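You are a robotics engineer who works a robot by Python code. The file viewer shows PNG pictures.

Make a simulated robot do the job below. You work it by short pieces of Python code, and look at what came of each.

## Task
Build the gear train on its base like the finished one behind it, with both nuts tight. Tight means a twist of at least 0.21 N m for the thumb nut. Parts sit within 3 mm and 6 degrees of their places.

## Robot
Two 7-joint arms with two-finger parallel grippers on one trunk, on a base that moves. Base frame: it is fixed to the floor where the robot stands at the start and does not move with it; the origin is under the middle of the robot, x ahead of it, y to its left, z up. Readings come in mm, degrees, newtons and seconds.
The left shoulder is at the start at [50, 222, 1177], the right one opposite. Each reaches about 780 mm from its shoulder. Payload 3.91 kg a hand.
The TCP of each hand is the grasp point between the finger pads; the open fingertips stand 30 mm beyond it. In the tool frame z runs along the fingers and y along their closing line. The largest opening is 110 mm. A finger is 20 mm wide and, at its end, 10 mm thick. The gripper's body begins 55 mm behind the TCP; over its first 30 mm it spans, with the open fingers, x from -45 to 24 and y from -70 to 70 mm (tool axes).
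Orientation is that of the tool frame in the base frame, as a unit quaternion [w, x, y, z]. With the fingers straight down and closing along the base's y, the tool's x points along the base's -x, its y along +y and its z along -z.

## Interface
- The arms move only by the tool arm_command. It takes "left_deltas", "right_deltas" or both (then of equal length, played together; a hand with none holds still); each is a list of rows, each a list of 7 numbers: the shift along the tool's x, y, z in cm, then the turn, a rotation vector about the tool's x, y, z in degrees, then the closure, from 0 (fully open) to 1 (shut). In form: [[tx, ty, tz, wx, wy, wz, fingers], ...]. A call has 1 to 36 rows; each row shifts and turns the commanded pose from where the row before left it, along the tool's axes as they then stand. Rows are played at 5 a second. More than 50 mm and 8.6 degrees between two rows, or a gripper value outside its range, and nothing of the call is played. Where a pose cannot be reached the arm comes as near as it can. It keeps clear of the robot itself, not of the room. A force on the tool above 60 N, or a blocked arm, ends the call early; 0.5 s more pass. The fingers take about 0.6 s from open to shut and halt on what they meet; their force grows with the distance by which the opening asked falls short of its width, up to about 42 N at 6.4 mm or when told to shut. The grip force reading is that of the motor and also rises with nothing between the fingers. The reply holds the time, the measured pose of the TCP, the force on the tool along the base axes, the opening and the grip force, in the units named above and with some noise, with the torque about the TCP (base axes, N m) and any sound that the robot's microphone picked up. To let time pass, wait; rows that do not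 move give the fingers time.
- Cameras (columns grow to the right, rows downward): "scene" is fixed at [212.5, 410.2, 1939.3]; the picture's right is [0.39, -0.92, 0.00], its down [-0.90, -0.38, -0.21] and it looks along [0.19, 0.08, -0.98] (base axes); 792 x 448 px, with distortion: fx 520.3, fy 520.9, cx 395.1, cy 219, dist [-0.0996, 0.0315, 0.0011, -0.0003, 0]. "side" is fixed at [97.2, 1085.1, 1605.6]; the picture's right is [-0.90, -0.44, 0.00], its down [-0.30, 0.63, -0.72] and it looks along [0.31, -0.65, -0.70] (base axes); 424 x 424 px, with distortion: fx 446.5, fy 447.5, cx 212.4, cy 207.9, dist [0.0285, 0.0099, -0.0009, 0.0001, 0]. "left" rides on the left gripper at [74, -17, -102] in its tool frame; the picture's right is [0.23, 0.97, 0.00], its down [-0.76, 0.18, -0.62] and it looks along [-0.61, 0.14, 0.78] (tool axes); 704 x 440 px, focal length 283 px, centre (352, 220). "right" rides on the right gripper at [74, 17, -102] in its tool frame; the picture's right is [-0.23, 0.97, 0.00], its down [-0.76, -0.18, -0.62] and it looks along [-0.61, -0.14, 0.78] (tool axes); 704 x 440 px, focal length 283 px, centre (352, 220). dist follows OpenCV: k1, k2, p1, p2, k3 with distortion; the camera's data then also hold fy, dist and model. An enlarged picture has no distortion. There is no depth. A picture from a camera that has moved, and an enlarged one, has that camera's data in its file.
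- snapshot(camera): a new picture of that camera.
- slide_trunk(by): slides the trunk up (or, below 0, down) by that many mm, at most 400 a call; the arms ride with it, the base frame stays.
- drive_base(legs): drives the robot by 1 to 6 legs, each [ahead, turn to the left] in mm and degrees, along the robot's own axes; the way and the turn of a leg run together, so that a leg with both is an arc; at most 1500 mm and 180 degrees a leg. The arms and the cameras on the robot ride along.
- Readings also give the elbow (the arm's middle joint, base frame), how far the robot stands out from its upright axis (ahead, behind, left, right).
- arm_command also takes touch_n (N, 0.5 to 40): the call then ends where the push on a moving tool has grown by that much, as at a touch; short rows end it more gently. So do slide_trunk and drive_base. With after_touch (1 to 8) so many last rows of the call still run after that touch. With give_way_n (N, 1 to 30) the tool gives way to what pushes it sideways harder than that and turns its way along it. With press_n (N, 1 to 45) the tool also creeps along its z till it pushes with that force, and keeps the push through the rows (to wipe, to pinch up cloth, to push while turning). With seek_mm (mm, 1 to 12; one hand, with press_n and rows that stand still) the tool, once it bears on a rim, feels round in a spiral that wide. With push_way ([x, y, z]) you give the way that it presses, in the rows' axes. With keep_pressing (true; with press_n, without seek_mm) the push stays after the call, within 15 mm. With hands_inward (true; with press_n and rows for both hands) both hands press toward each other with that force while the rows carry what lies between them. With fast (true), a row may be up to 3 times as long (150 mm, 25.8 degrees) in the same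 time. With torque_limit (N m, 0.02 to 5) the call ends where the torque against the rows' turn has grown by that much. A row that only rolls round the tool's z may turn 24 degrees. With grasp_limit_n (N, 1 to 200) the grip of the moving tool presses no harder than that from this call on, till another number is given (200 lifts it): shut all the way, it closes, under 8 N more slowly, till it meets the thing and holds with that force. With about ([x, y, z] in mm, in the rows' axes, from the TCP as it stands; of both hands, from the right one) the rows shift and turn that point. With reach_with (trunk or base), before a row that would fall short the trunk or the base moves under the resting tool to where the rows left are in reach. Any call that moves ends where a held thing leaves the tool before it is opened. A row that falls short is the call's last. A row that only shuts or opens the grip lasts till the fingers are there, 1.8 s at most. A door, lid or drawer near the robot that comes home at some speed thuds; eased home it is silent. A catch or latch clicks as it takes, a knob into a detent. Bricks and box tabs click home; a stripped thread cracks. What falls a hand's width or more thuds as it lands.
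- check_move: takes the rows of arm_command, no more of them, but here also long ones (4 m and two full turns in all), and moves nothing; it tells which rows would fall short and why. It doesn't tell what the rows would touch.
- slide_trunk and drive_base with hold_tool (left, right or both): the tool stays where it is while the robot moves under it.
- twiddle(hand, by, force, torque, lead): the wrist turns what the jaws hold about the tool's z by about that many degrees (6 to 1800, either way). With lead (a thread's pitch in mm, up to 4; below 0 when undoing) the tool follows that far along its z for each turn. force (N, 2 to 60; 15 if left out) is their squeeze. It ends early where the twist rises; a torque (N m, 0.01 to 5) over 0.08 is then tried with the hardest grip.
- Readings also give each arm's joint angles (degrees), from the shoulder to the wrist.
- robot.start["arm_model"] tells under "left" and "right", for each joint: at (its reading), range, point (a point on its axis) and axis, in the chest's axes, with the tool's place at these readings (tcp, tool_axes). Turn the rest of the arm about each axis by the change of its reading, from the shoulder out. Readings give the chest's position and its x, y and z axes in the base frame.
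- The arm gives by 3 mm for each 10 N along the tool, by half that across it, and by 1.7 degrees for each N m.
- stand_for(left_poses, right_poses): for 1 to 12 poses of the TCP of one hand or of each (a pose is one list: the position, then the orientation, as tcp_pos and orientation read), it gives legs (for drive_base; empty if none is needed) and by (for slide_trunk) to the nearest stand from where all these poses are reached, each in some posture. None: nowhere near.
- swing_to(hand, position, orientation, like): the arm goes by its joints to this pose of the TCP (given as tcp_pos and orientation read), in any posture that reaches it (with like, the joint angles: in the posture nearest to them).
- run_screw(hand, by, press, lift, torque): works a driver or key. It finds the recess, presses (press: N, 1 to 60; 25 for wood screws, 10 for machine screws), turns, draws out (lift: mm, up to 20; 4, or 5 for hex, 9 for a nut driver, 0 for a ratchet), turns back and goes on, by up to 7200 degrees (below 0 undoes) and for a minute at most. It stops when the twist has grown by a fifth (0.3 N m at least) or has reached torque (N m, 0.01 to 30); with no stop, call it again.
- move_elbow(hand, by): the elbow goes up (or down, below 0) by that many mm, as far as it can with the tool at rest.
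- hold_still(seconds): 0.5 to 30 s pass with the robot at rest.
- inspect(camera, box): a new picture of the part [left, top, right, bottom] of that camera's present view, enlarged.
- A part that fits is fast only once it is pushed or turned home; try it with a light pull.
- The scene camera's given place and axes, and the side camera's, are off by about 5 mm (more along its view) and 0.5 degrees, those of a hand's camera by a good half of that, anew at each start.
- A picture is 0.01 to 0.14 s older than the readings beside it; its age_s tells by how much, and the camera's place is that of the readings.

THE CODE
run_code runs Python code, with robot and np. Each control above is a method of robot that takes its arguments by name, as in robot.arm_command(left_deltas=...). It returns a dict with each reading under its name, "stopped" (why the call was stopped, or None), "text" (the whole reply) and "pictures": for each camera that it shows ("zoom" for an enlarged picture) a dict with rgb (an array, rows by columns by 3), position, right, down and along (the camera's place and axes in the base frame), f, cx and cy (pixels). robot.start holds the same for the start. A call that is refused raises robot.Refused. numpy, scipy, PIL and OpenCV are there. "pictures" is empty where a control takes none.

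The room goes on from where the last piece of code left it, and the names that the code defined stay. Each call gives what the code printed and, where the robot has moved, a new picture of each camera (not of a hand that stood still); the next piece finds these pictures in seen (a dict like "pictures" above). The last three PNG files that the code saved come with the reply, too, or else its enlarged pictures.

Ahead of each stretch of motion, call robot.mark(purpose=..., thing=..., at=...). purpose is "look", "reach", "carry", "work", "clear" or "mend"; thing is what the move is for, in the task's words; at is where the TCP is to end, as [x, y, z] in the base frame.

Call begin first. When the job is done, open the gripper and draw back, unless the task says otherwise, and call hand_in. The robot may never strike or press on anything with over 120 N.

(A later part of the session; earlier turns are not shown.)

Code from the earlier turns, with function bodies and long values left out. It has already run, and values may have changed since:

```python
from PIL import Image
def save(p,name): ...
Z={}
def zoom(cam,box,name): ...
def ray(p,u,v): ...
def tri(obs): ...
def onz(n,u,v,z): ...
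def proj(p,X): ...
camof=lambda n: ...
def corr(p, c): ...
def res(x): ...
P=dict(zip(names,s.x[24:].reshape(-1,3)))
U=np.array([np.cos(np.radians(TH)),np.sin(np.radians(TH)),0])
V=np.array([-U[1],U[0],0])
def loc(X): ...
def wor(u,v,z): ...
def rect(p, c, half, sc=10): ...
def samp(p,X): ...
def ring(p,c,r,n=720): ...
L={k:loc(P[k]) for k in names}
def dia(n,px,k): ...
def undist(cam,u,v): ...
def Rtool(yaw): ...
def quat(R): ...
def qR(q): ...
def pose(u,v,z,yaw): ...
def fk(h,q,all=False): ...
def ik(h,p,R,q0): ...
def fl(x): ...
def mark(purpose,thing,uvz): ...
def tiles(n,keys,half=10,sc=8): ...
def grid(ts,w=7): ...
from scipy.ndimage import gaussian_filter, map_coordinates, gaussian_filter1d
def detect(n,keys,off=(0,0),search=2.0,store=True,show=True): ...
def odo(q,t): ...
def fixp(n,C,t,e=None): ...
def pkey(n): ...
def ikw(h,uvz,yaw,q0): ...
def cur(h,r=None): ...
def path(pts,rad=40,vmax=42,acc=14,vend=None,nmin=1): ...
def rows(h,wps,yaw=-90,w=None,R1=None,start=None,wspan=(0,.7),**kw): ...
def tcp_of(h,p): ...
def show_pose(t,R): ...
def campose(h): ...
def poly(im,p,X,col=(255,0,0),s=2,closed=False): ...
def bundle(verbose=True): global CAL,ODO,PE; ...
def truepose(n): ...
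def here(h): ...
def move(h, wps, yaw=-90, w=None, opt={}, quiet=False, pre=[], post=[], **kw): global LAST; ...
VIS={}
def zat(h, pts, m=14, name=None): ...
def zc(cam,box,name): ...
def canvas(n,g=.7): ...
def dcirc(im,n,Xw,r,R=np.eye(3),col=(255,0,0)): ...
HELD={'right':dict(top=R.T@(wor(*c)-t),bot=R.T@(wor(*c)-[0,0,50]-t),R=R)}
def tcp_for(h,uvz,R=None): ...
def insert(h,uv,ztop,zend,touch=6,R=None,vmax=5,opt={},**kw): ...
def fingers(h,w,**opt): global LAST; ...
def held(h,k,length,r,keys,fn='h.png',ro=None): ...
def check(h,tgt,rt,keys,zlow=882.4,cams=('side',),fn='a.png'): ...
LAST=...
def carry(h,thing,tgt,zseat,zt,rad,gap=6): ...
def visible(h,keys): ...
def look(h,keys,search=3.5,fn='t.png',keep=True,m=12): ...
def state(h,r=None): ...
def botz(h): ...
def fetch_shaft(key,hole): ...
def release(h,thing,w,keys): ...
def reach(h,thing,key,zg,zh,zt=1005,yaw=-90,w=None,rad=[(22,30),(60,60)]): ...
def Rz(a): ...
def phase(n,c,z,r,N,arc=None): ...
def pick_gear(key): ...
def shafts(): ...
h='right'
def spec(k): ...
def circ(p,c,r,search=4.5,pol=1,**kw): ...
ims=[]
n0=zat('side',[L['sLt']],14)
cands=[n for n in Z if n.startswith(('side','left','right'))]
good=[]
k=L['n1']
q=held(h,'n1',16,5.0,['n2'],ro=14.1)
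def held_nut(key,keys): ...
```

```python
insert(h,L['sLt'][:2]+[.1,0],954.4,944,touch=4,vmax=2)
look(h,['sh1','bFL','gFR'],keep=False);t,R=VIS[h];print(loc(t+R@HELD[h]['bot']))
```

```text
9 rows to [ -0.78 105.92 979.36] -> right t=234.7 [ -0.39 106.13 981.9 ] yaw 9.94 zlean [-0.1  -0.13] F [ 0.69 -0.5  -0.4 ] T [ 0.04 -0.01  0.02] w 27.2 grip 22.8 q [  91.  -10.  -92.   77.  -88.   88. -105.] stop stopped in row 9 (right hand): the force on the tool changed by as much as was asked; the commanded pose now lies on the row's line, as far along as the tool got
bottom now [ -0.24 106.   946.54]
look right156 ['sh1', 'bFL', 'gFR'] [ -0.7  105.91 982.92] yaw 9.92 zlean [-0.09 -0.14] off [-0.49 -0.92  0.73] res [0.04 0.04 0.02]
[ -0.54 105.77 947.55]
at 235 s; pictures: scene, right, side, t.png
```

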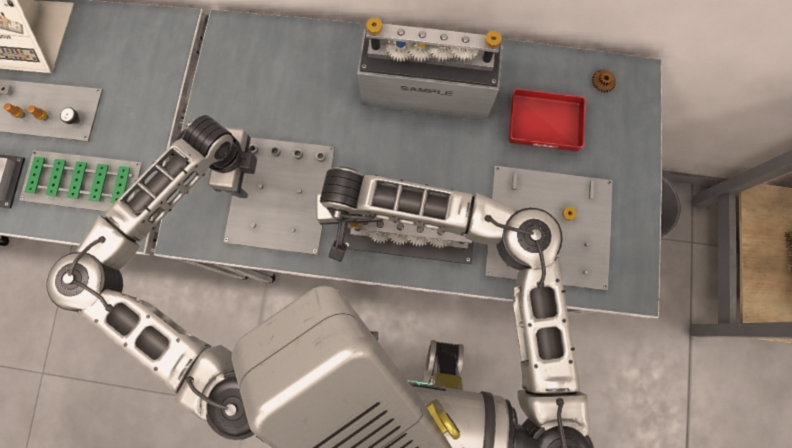

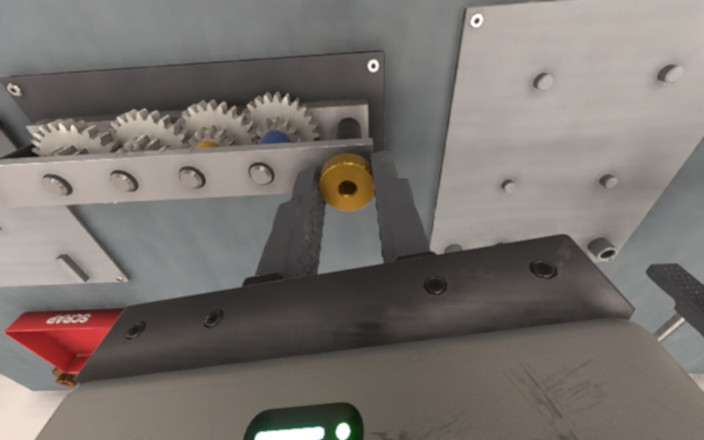

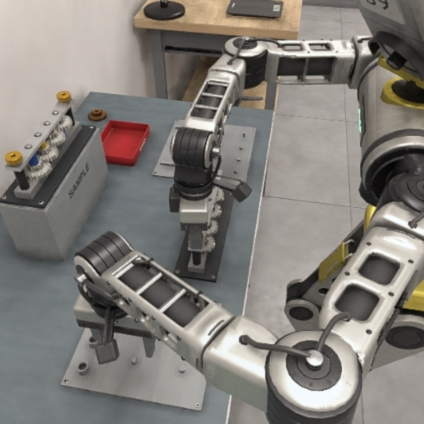

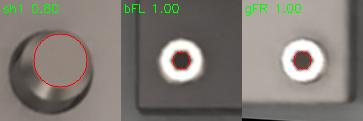

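```python
def start_thread():
    global LAST
    rw=[[0,0,0,0,0,a,1] for a in[8,16]+[22]*9+[14,6]]
    c=robot.check_move(right_deltas=rw);print(c['text']);assert 'every row' in c['text']
    mark('work','thumb nut',loc(VIS[h][0])-[0,0,5.5])
    LAST=robot.arm_command(right_deltas=rw,press_n=4,torque_limit=0.15);state(h);print(LAST['text'].split('chest axes')[1])
start_thread()
n=zat('side',[L['sLt']],30);save(Z[n],'a.png')
```

```text
every row is in reach
right t=237.9 [ -1.75 105.43 982.13] yaw 128.01 zlean [0.1  0.21] F [1.49 0.52 1.6 ] T [ 0.05 -0.15  0.  ] w 27.2 grip 23.0 q [ 94. -10. -95.  78. -85.  85. 137.] stop None
: [[0.9709, 0.2396, 0.0], [-0.2396, 0.9709, 0.0], [0.0, 0.0, 1.0]]
at 238 s; pictures: scene, right, side, a.png
```

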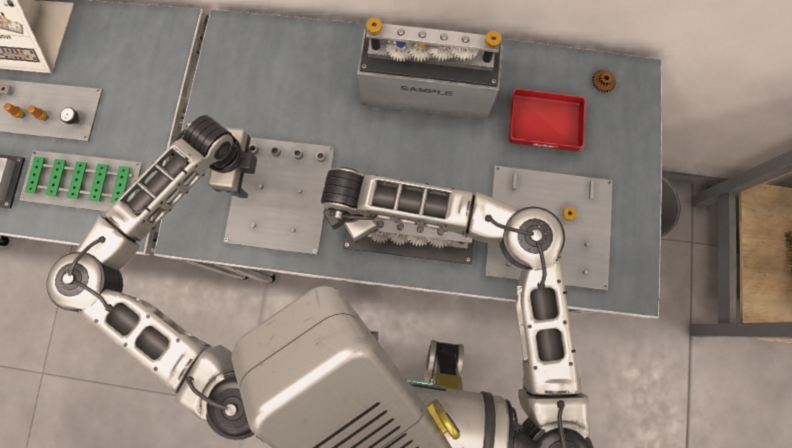

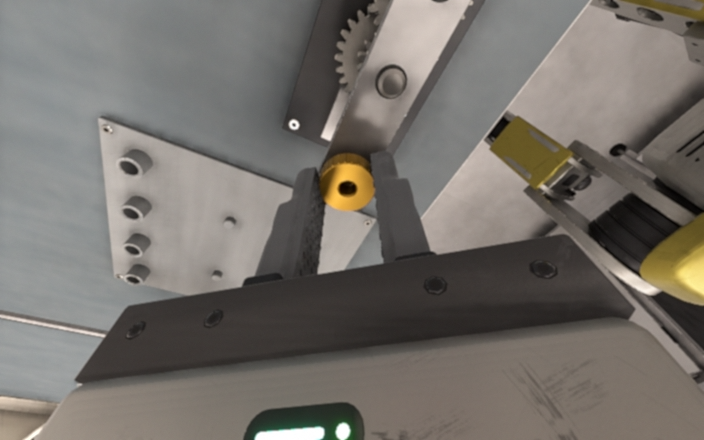

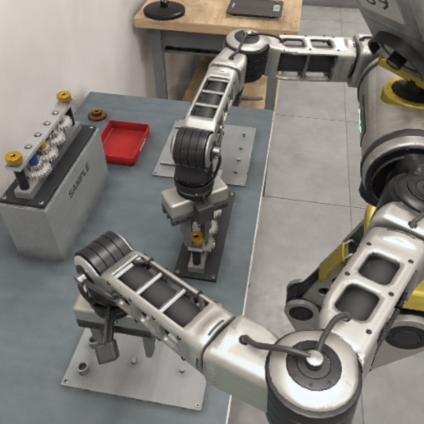

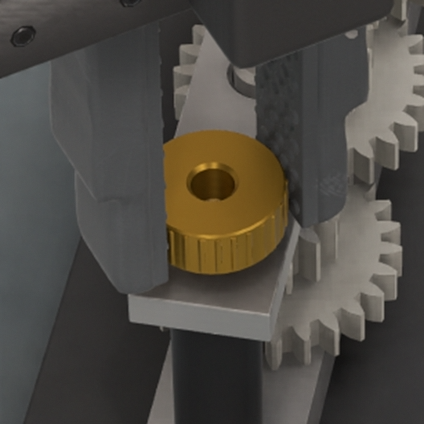

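```python
def nutz(k,z0):
    n=zat('side',[L[k]],30);c0=np.r_[L[k][:2],z0];c,rr,q=circ(n,c0,5.0,3.5,0);uv=proj(n,wor(*c));o,d=ray(n,*uv);s=(P[k]-o)[:2]@d[:2]/(d[:2]@d[:2])
    print('nut top',loc(o+d*s),round(rr,2),round(q,2));im=canvas(n,1);dcirc(im,n,wor(*c),rr);dcirc(im,n,wor(*c),13.6);Image.fromarray(im).save('a.png')
nutz('sLt',962.5)
LAST=robot.twiddle(hand='right',by=1800,force=15,torque=0.3,lead=1.25);state(h);print(LAST['text'].split('chest axes')[1])
nutz('sLt',958.5)
```

```text
Traceback (most recent call last):
  File "code70", line 5, in <module>
    nutz('sLt',962.5)
    ~~~~^^^^^^^^^^^^^
  File "code70", line 3, in nutz
    n=zat('side',[L[k]],30);c0=np.r_[L[k][:2],z0];c,rr,q=circ(n,c0,5.0,3.5,0);uv=proj(n,wor(*c));o,d=ray(n,*uv);s=(P[k]-o)[:2]@d[:2]/(d[:2]@d[:2])
                                                                                                     ~~~^^^^^^^
  File "code5", line 6, in ray
    d=np.array(p['right'])*(u-p['cx'])/p['f']+np.array(p['down'])*(v-p['cy'])/p.get('fy',p['f'])+np.array(p['along'])
               ~^^^^^^^^^
TypeError: string indices must be integers, not 'str'
at 238 s; pictures: 769_zoom.png
```

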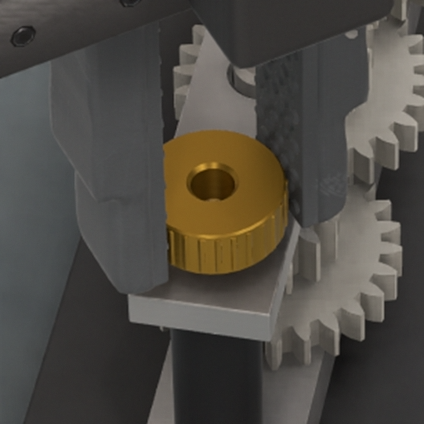

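```python
def nutz(k,z0,fn='a.png'):
    n=zat('side',[L[k]],30);c0=np.r_[L[k][:2],z0];c,rr,q=circ(n,c0,13.6,3.5,0,band=.5);uv=proj(n,wor(*c));o,d=ray(Z[n],*uv);s=(P[k]-o)[:2]@d[:2]/(d[:2]@d[:2])
    print('nut top',loc(o+d*s),round(rr,2),round(q,2));im=canvas(n,1);dcirc(im,n,wor(*c),rr);dcirc(im,n,wor(*c),5);Image.fromarray(im).save(fn)
nutz('sLt',962.5,'b.png')
LAST=robot.twiddle(hand='right',by=1800,force=15,torque=0.3,lead=1.25);state(h);print(LAST['text'].split('chest axes')[1])
nutz('sLt',958.5)
```

```text
nut top [ -0.72 105.85 962.6 ] 13.59 0.67
right t=308.4 [ -0.26 104.55 980.32] yaw -63.46 zlean [-0.24  0.5 ] F [-0.17  0.05 -0.09] T [ 0.01  0.03 -0.03] w 42.1 grip 0.1 q [ 92.  -9. -94.  78. -87.  86. -31.] stop the twist at the wrist rose to the torque asked for
    {'fingers rolled': 1329.0, 'strokes': 11}
: [[0.9709, 0.2396, 0.0], [-0.2396, 0.9709, 0.0], [0.0, 0.0, 1.0]]
fingers rolled: 1329.0
strokes: 11
stopped: the twist at the wrist rose to the torque asked for
nut top [ -0.69 105.86 958.45] 13.65 0.76
at 308 s; pictures: scene, right, side, b.png, a.png
```

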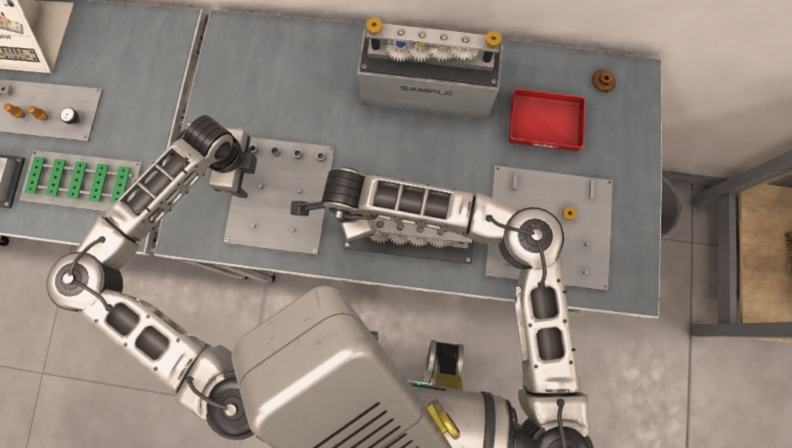

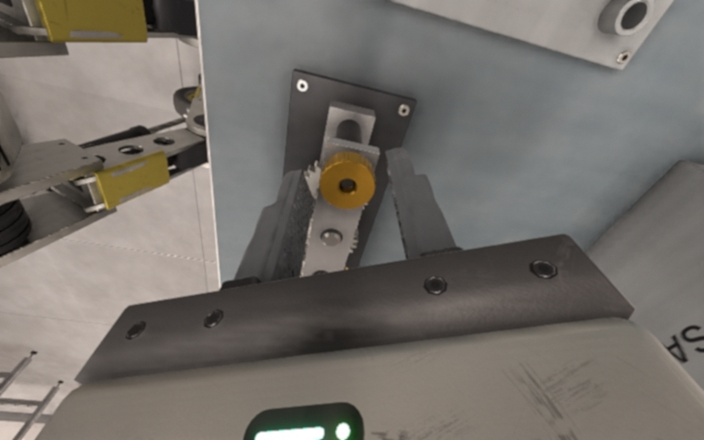

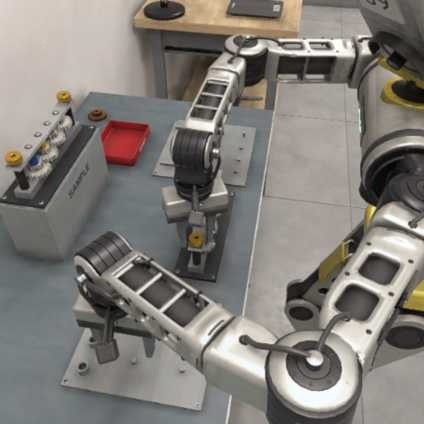

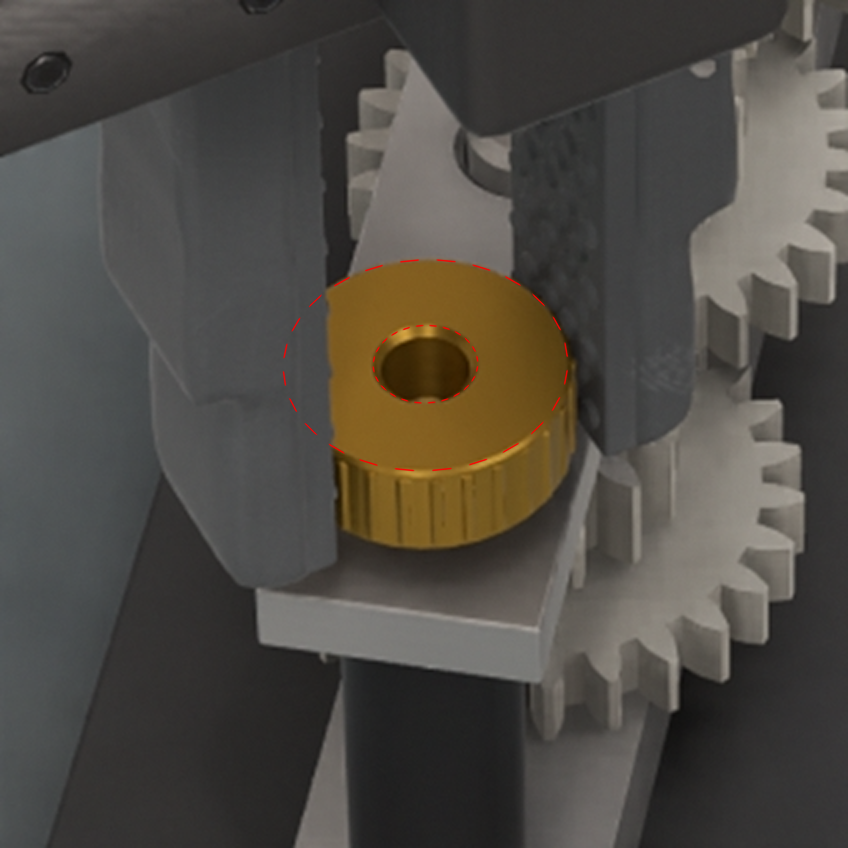

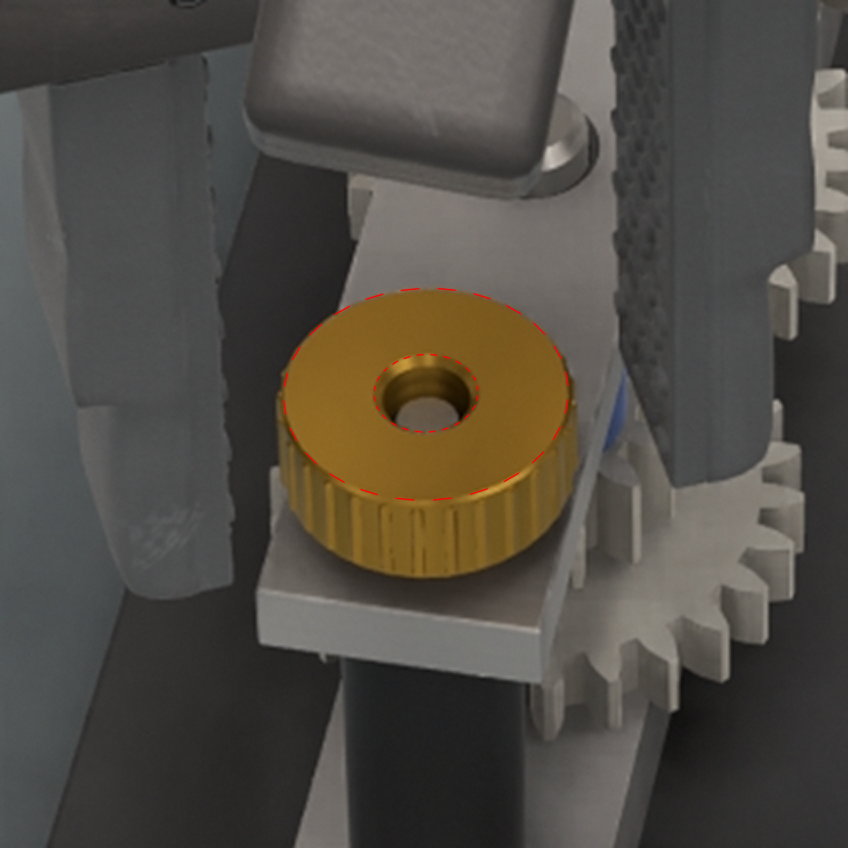

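```python
look(h,visible(h,['bFL','bBL','gBR']),keep=False)
reach(h,'thumb nut','n2',899,920,zt=1012,rad=[(18,30),(70,60)],w=40)
look(h,visible(h,['n2','tFL','tFR','tBL','tBR']),keep=False)
```

```text
look right161 ['bFL', 'bBL', 'gBR'] [ -0.14 105.68 979.68] yaw -63.47 zlean [-0.24  0.51] off [-0.37  0.21  0.09] res [0.03 0.05 0.01]
17 rows to [  83.46 -332.6   920.  ] -> right t=312.2 [  81.51 -332.67  919.49] yaw -89.92 zlean [-0.18 -0.26] F [ 0.24 -0.27  0.  ] T [-0.    0.02 -0.02] w 40.3 grip 0.0 q [ 86.  56. -96.  93. -93.  81. -54.] stop None
look right162 ['n2', 'tFR', 'tBR'] [  82.81 -332.52  919.9 ] yaw -89.80 zlean [-0.15 -0.32] off [0.94 0.35 0.51] res [0.07 0.04 0.03]
at 312 s; pictures: scene, right, side, t.png
```

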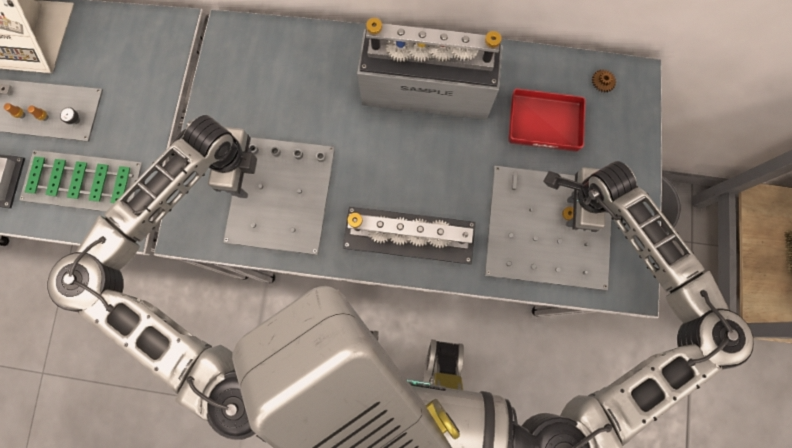

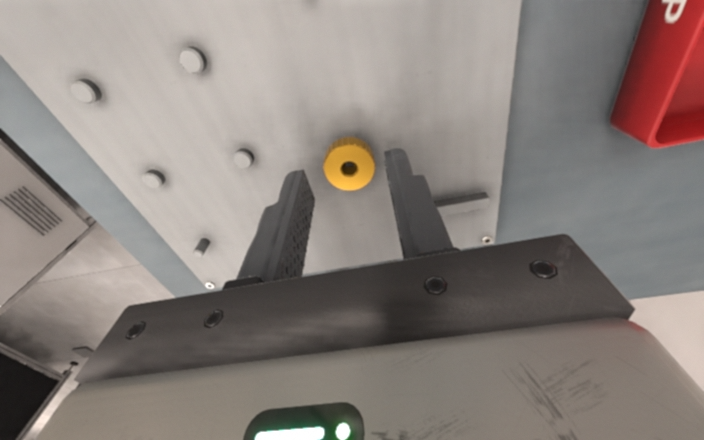

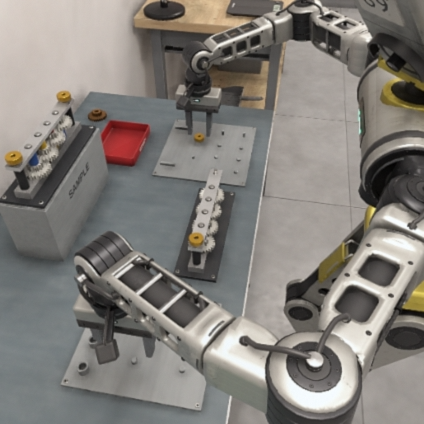

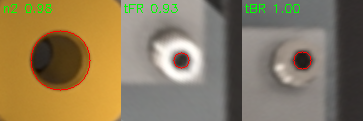

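```python
k=L['n2']
move(h,[(k[0]+.1,k[1],899.3)],start=VIS[h],post=[0],acc=8,opt=dict(grasp_limit_n=25))
held_nut('n2',visible(h,['n2','tFR','tBR']))
carry(h,'thumb nut',L['sRt'],942,1014,[(75,80),(25,15)],gap=6)
check(h,L['sRt'],3.9,['sh4','bFR','tFL','bFL'],zlow=942,cams=('side',))
```

```text
5 rows to [  83.56 -332.6   899.3 ] -> right t=314.2 [  83.31 -331.35  900.44] yaw -90.32 zlean [0.33 0.29] F [0.47 0.18 0.1 ] T [-0.05 -0.01 -0.01] w 25.9 grip 25.1 q [ 84.  55. -98.  92. -94.  77. -54.] stop None
look right163 ['n2'] [  83.54 -332.04  899.95] yaw -90.30 zlean [0.37 0.28] off [ 1.17 -0.34  0.02] res [0.02]
[-0.62 -0.25 18.96] 5.072643848351803 1.0
18 rows to [  -1.84 -110.17  995.34] -> right t=318.1 [   0.72 -111.97  995.08] yaw 9.98 zlean [-0.17  0.27] F [-0.44 -0.09 -1.  ] T [-0.02  0.01  0.02] w 26.2 grip 24.5 q [  93.   32.  -91.  112.  -88.   89. -112.] stop None
look right165 ['sh4', 'bFR', 'tFL', 'bFL'] [  -1.21 -111.65  994.82] yaw 9.90 zlean [-0.12  0.34] off [-0.75 -0.02 -0.24] res [0.13 0.06 0.04 0.06]
bot [  -0.62 -111.59  959.85] top [  -0.59 -111.68  975.85] target [  -1.18 -110.31  954.38]
at 318 s; pictures: scene, right, side, t.png, a.png
```

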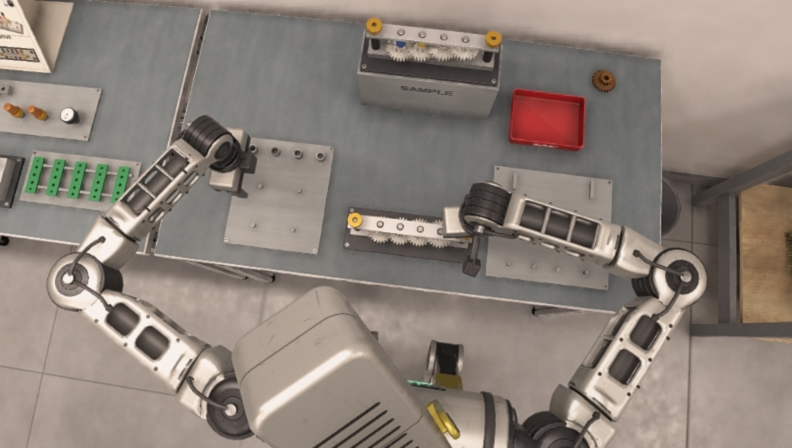

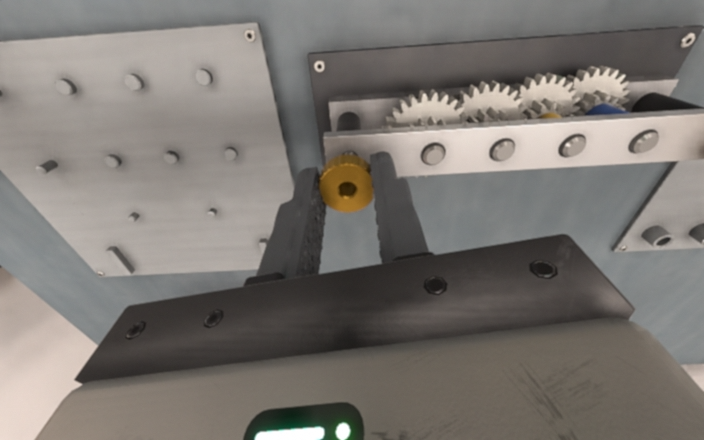

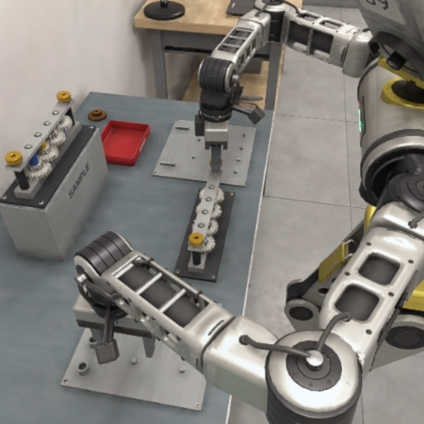

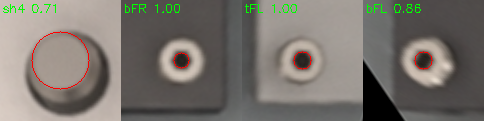

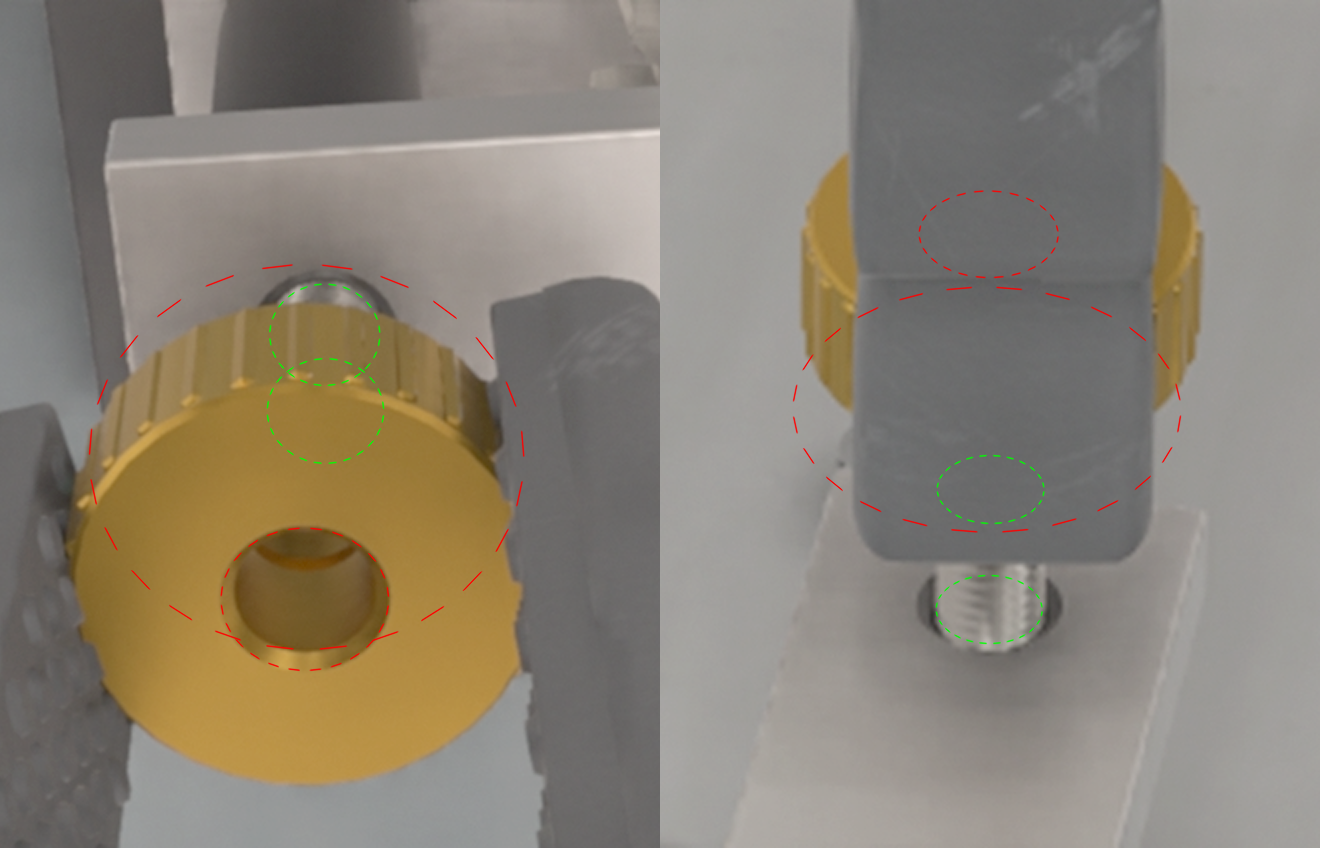

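```python
t,R=VIS[h];VIS[h]=(t-0.9*U+[0,0,.5],R)
insert(h,L['sRt'][:2],954.4,943.5,touch=4,vmax=2)
look(h,['sh4','bFR','tFL'],keep=False);t,R=VIS[h];print(loc(t+R@HELD[h]['bot']))
```

```text
10 rows to [  -1.84 -110.17  978.46] -> right t=320.7 [  -1.38 -110.87  980.73] yaw 9.83 zlean [-0.11 -0.1 ] F [ 0.13 -0.66  1.3 ] T [-0.03  0.02  0.  ] w 26.2 grip 24.7 q [  91.   32.  -92.  112.  -89.   88. -111.] stop stopped in row 10 (right hand): the force on the tool changed by as much as was asked; the commanded pose now lies on the row's line, as far along as the tool got
bottom now [  -0.79 -111.08  945.76]
look right168 ['sh4', 'bFR', 'tFL'] [  -1.12 -110.24  981.22] yaw 9.92 zlean [-0.08 -0.16] off [-0.49  0.62  0.25] res [0.08 0.08 0.05]
[  -0.51 -110.48  946.25]
at 321 s; pictures: scene, right, side, t.png
```

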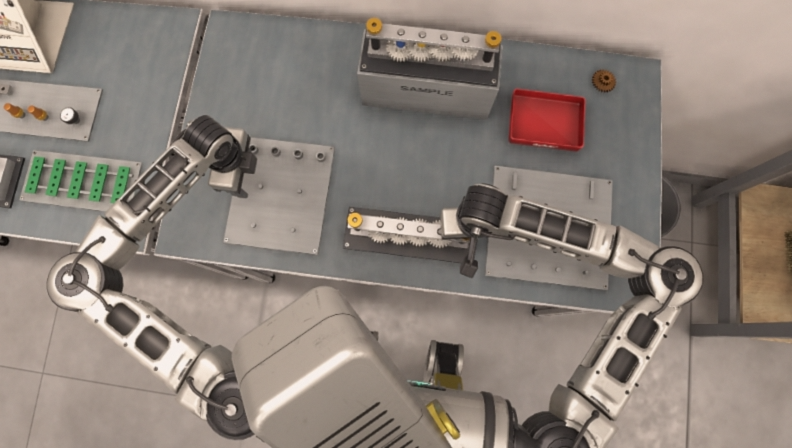

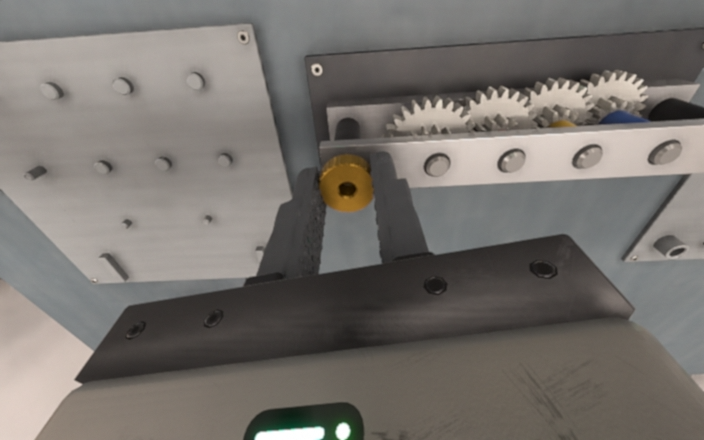

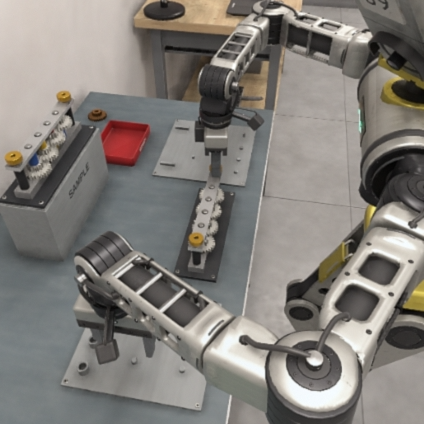

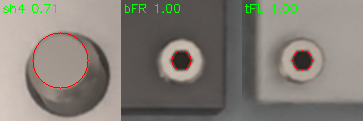

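```python
start_thread();assert LAST['stopped'] is None and abs(LAST['right_torque'][2])<.1
nutz('sRt',962.5,'b.png')
LAST=robot.twiddle(hand='right',by=1800,force=15,torque=0.3,lead=1.25);state(h);print(LAST['text'].split('chest axes')[1])
nutz('sRt',958.5)
```

```text
every row is in reach
right t=324.0 [  -1.8  -109.69  981.05] yaw 127.93 zlean [-0.14 -0.23] F [-0.16 -4.31  3.2 ] T [ 0.04 -0.01  0.03] w 26.2 grip 24.5 q [ 88.  32. -88. 112. -92.  91. 131.] stop None
: [[0.9709, 0.2396, 0.0001], [-0.2396, 0.9709, 0.0003], [0.0, -0.0003, 1.0]]
nut top [  -1.87 -110.42  962.17] 13.79 0.35
right t=385.0 [  -2.66 -110.28  976.57] yaw -123.47 zlean [-0.47 -0.82] F [-0.27 -0.11 -0.2 ] T [-0.01  0.    0.02] w 40.5 grip 0.0 q [ 77.  30. -77. 112. -98. 101.  21.] stop the twist at the wrist rose to the torque asked for
    {'fingers rolled': 1205.0, 'strokes': 10}
: [[0.9709, 0.2396, 0.0], [-0.2396, 0.9709, 0.0], [0.0, 0.0, 1.0]]
fingers rolled: 1205.0
strokes: 10
stopped: the twist at the wrist rose to the torque asked for
nut top [  -1.14 -110.3   958.39] 13.52 0.71
at 385 s; pictures: scene, right, side, b.png, a.png
```

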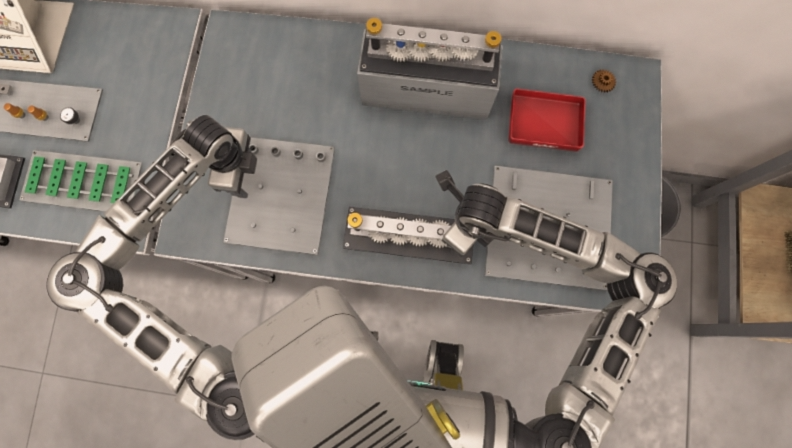

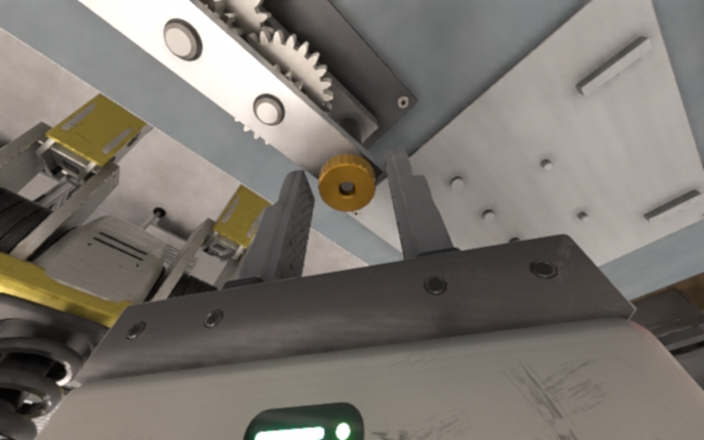

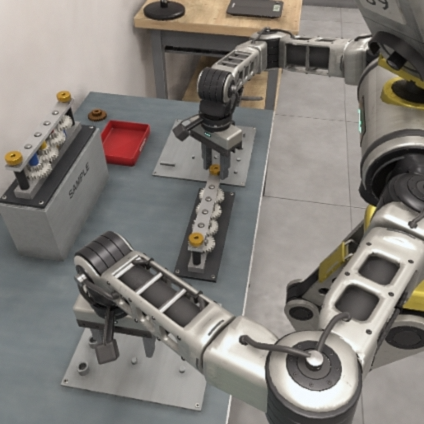

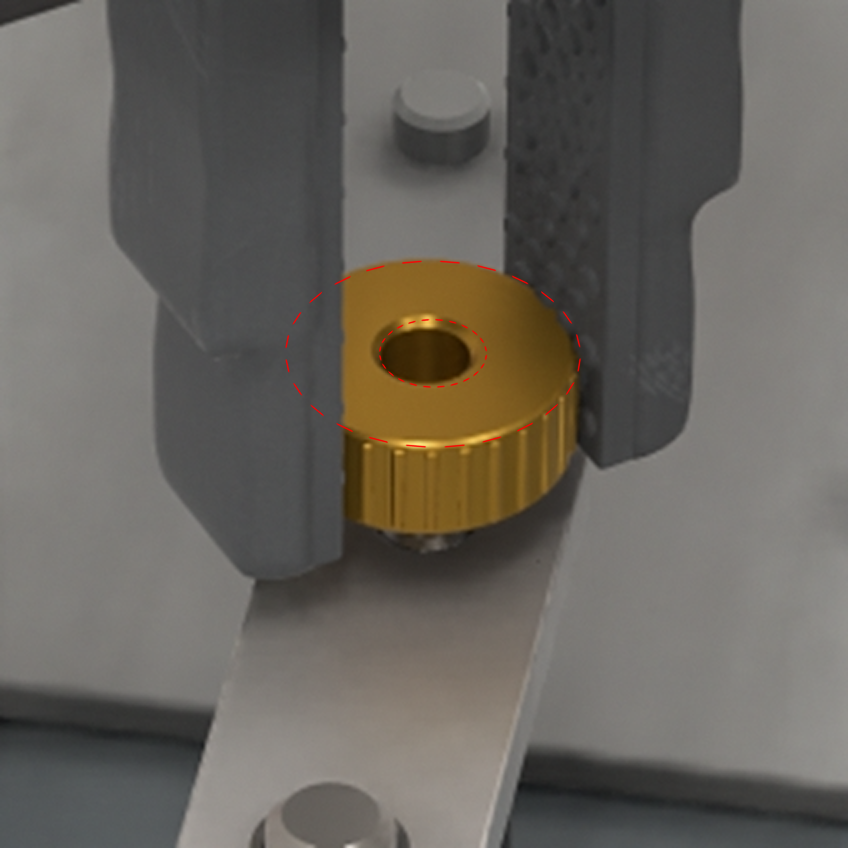

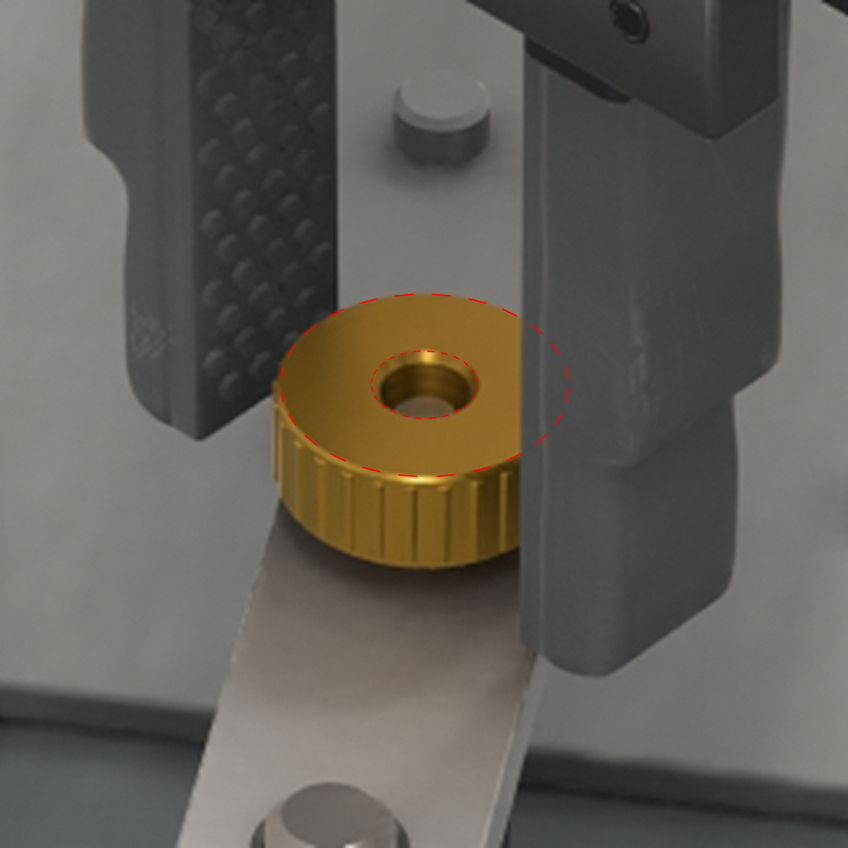

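```python
t,R=here(h);a=loc(t);mark('clear','thumb nut',(10,-310,1050))
move(h,[(a[0],a[1],1035),(10,-310,1050)],R1=Rtool(-123.5),rad=[(28,50)])
n=zat('scene',[L['sLt']-[0,0,20],L['sRt']-[0,0,20]],35);n2=zat('scene',[[330,106,1090],[330,-110,1090]],35)
Image.fromarray(np.vstack([Z[n]['rgb'],Z[n2]['rgb']]).astype(np.uint8)).save('b.png')
n=zat('side',[L['sLt'],L['sRt'],L['bFL']],25);n2=zat('side',[[330,106,1108],[330,-110,1108],[293,125,1020]],25)
im=canvas(n,1)
for i in range(4): dcirc(im,n,wor(*L[f'h{i+1}'][:2],891+10*i),28.2)
Image.fromarray(np.hstack([im,canvas(n2,1)])).save('c.png')
nutz('sRt',958.5);nutz('sLt',958.5)
```

```text
10 rows to [  10. -310. 1050.] -> right t=387.4 [   9.77 -310.17 1049.49] yaw -123.49 zlean [-0.08  0.05] F [-0.49 -0.28  0.8 ] T [-0.01  0.02 -0.02] w 0.0 grip 11.7 q [ 87.  64. -73. 112. -86. 103.  -9.] stop None
nut top [  -1.17 -110.31  958.11] 13.83 0.79
nut top [ -0.71 105.86 957.95] 13.98 0.77
at 387 s; pictures: scene, right, side, b.png, c.png, a.png
```

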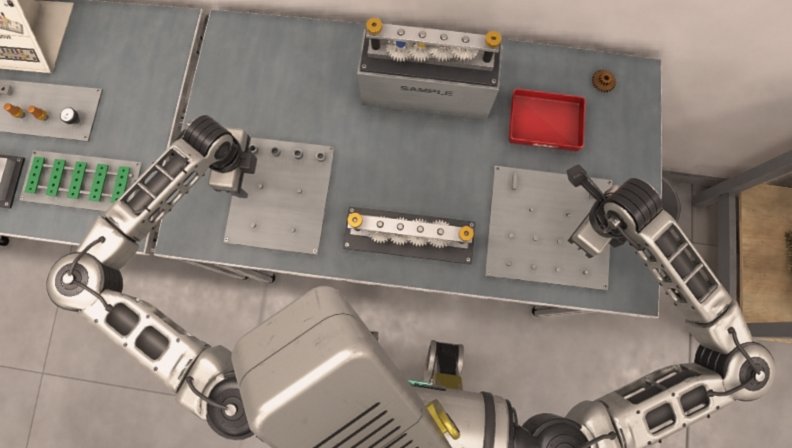

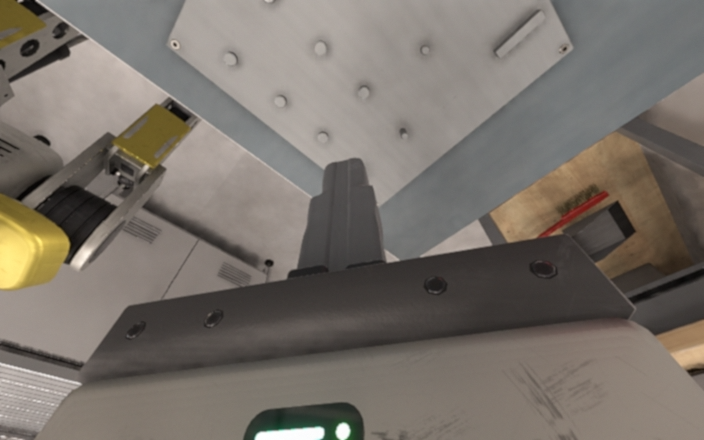

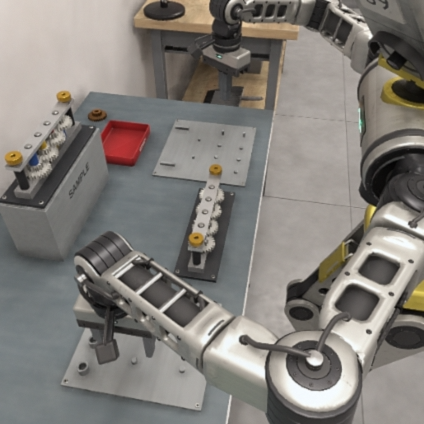

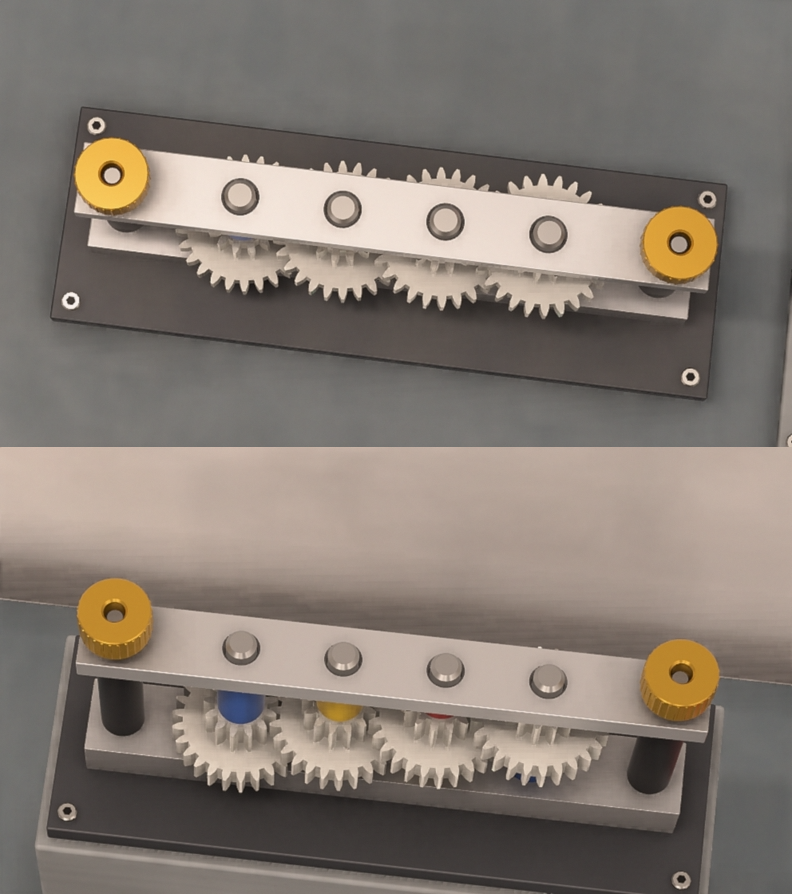

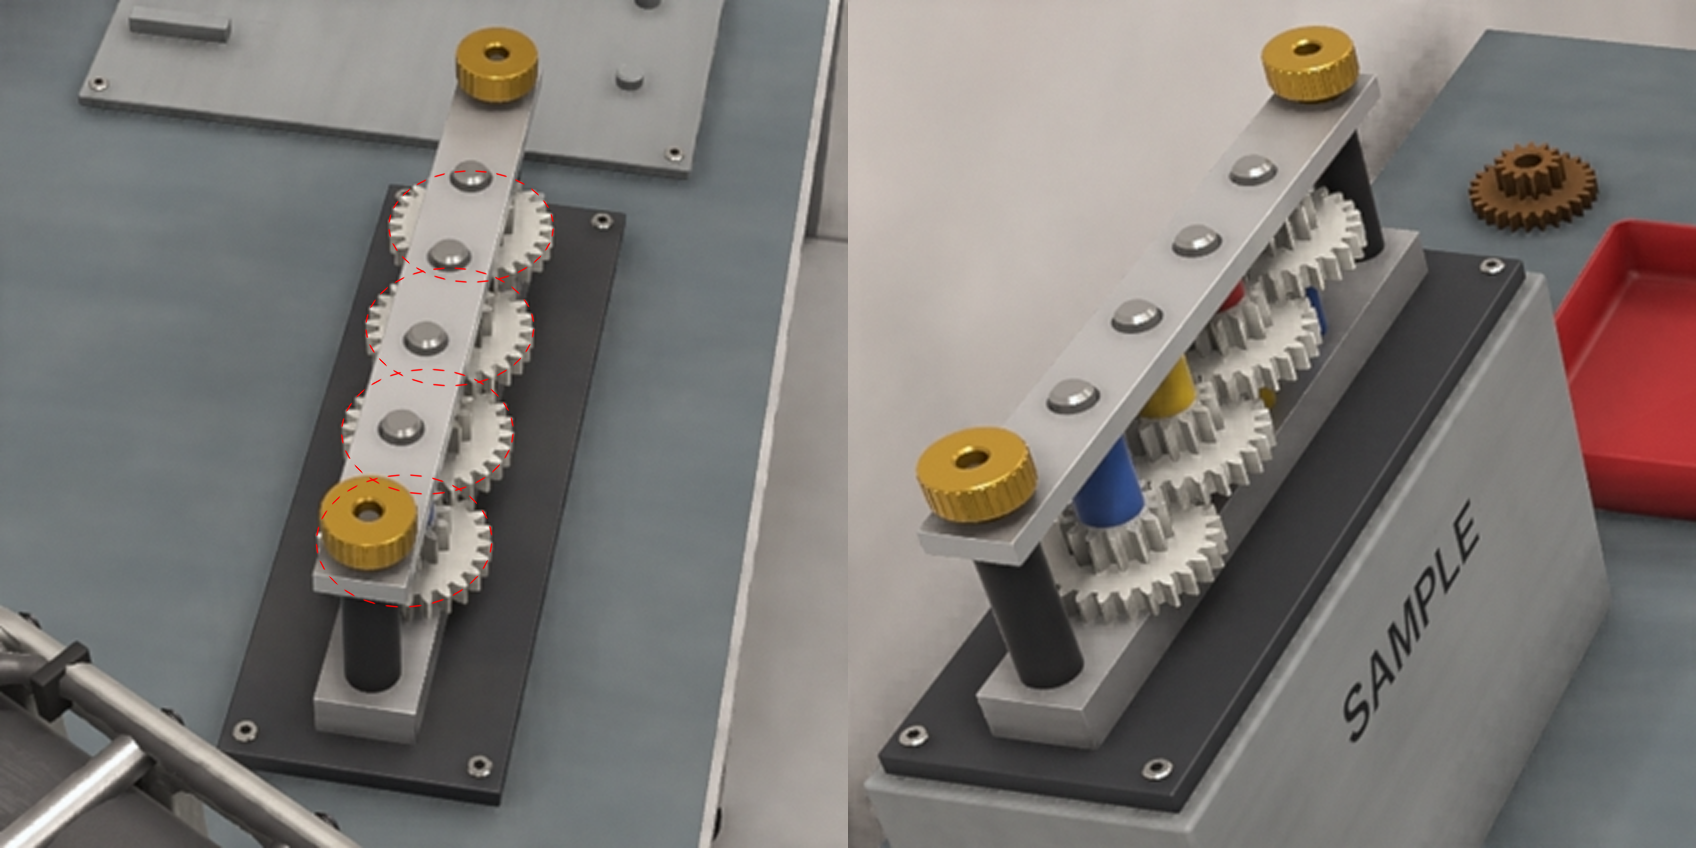

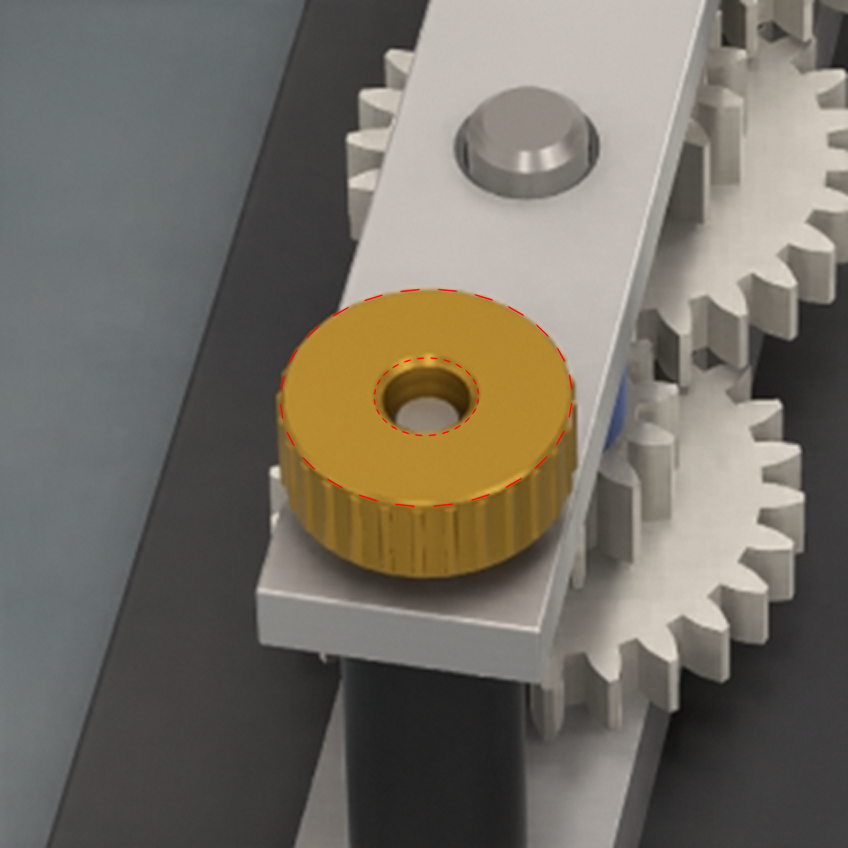

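```python
n=zat('side',[L['sRt']],30)
same=[k for k in Z if k.startswith('side') and abs(Z[k]['cx']-Z[n]['cx'])<.1 and abs(Z[k]['cy']-Z[n]['cy'])<.1];print(same)
nb=same[1];Image.fromarray(np.hstack([canvas(nb,.9)[200:700,150:700],canvas(n,.9)[200:700,150:700]])).save('a.png')
aa=np.radians(np.arange(60,150,.1));sig=[]
for k in(nb,n):
    X=np.array([[wor(*L['sRt'][:2],z)+14.05*(np.cos(a)*U+np.sin(a)*V) for a in aa] for z in np.arange(949,956,.3)])
    I=samp(k,X).mean((0,2));sig.append((I-gaussian_filter1d(I,40))*np.hanning(len(I)))
cc=np.correlate(sig[0],sig[1],'full');print('turn',(cc.argmax()-len(aa)+1)*.1,cc.max()/np.linalg.norm(sig[0])/np.linalg.norm(sig[1]))
print(LAST['text'])
```

```text
['side169', 'side170', 'side175', 'side177']
turn 0.1 0.9750764713884675
time_s: 387.4
left_tcp_pos: [375.8, 810.9, 965.4]
left_orientation: [0.001, 0.605, 0.796, 0.001]
left_ft_force: [0.4, -0.2, -0.5]
left_torque: [0.0, -0.01, 0.02]
left_gripper_width: 66.9
left_finger_force: 0.0
left_joint angles: [95.1, 69.1, -100.0, 99.0, 90.9, -84.5, -58.7]
left_elbow: [93.5, 870.5, 1181.9]
right_tcp_pos: [498.4, 171.1, 1049.3]
right_orientation: [0.0, 0.809, 0.588, -0.001]
right_ft_force: [-0.4, -0.4, 0.8]
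right_torque: [-0.02, 0.02, -0.02]
right_gripper_width: 0.0
right_finger_force: 11.7
right_joint angles: [86.6, 63.5, -73.4, 112.2, -86.2, 103.2, -9.2]
right_elbow: [352.0, -69.8, 1173.6]
right joints allow a turn about the tool's z of: [180.0, -160.0]
trunk travel left (down, up): [-417.0, 66.0]
robot x, y, heading: [45.5, 348.6, 14.0]
stands out: [490.0, 293.0, 556.0, 547.0]
chest position: [44.7, 350.1, 1175.1]
chest axes: [[0.9709, 0.2396, 0.0], [-0.2396, 0.9709, 0.0], [0.0, 0.0, 1.0]]
at 387 s; pictures: a.png
```

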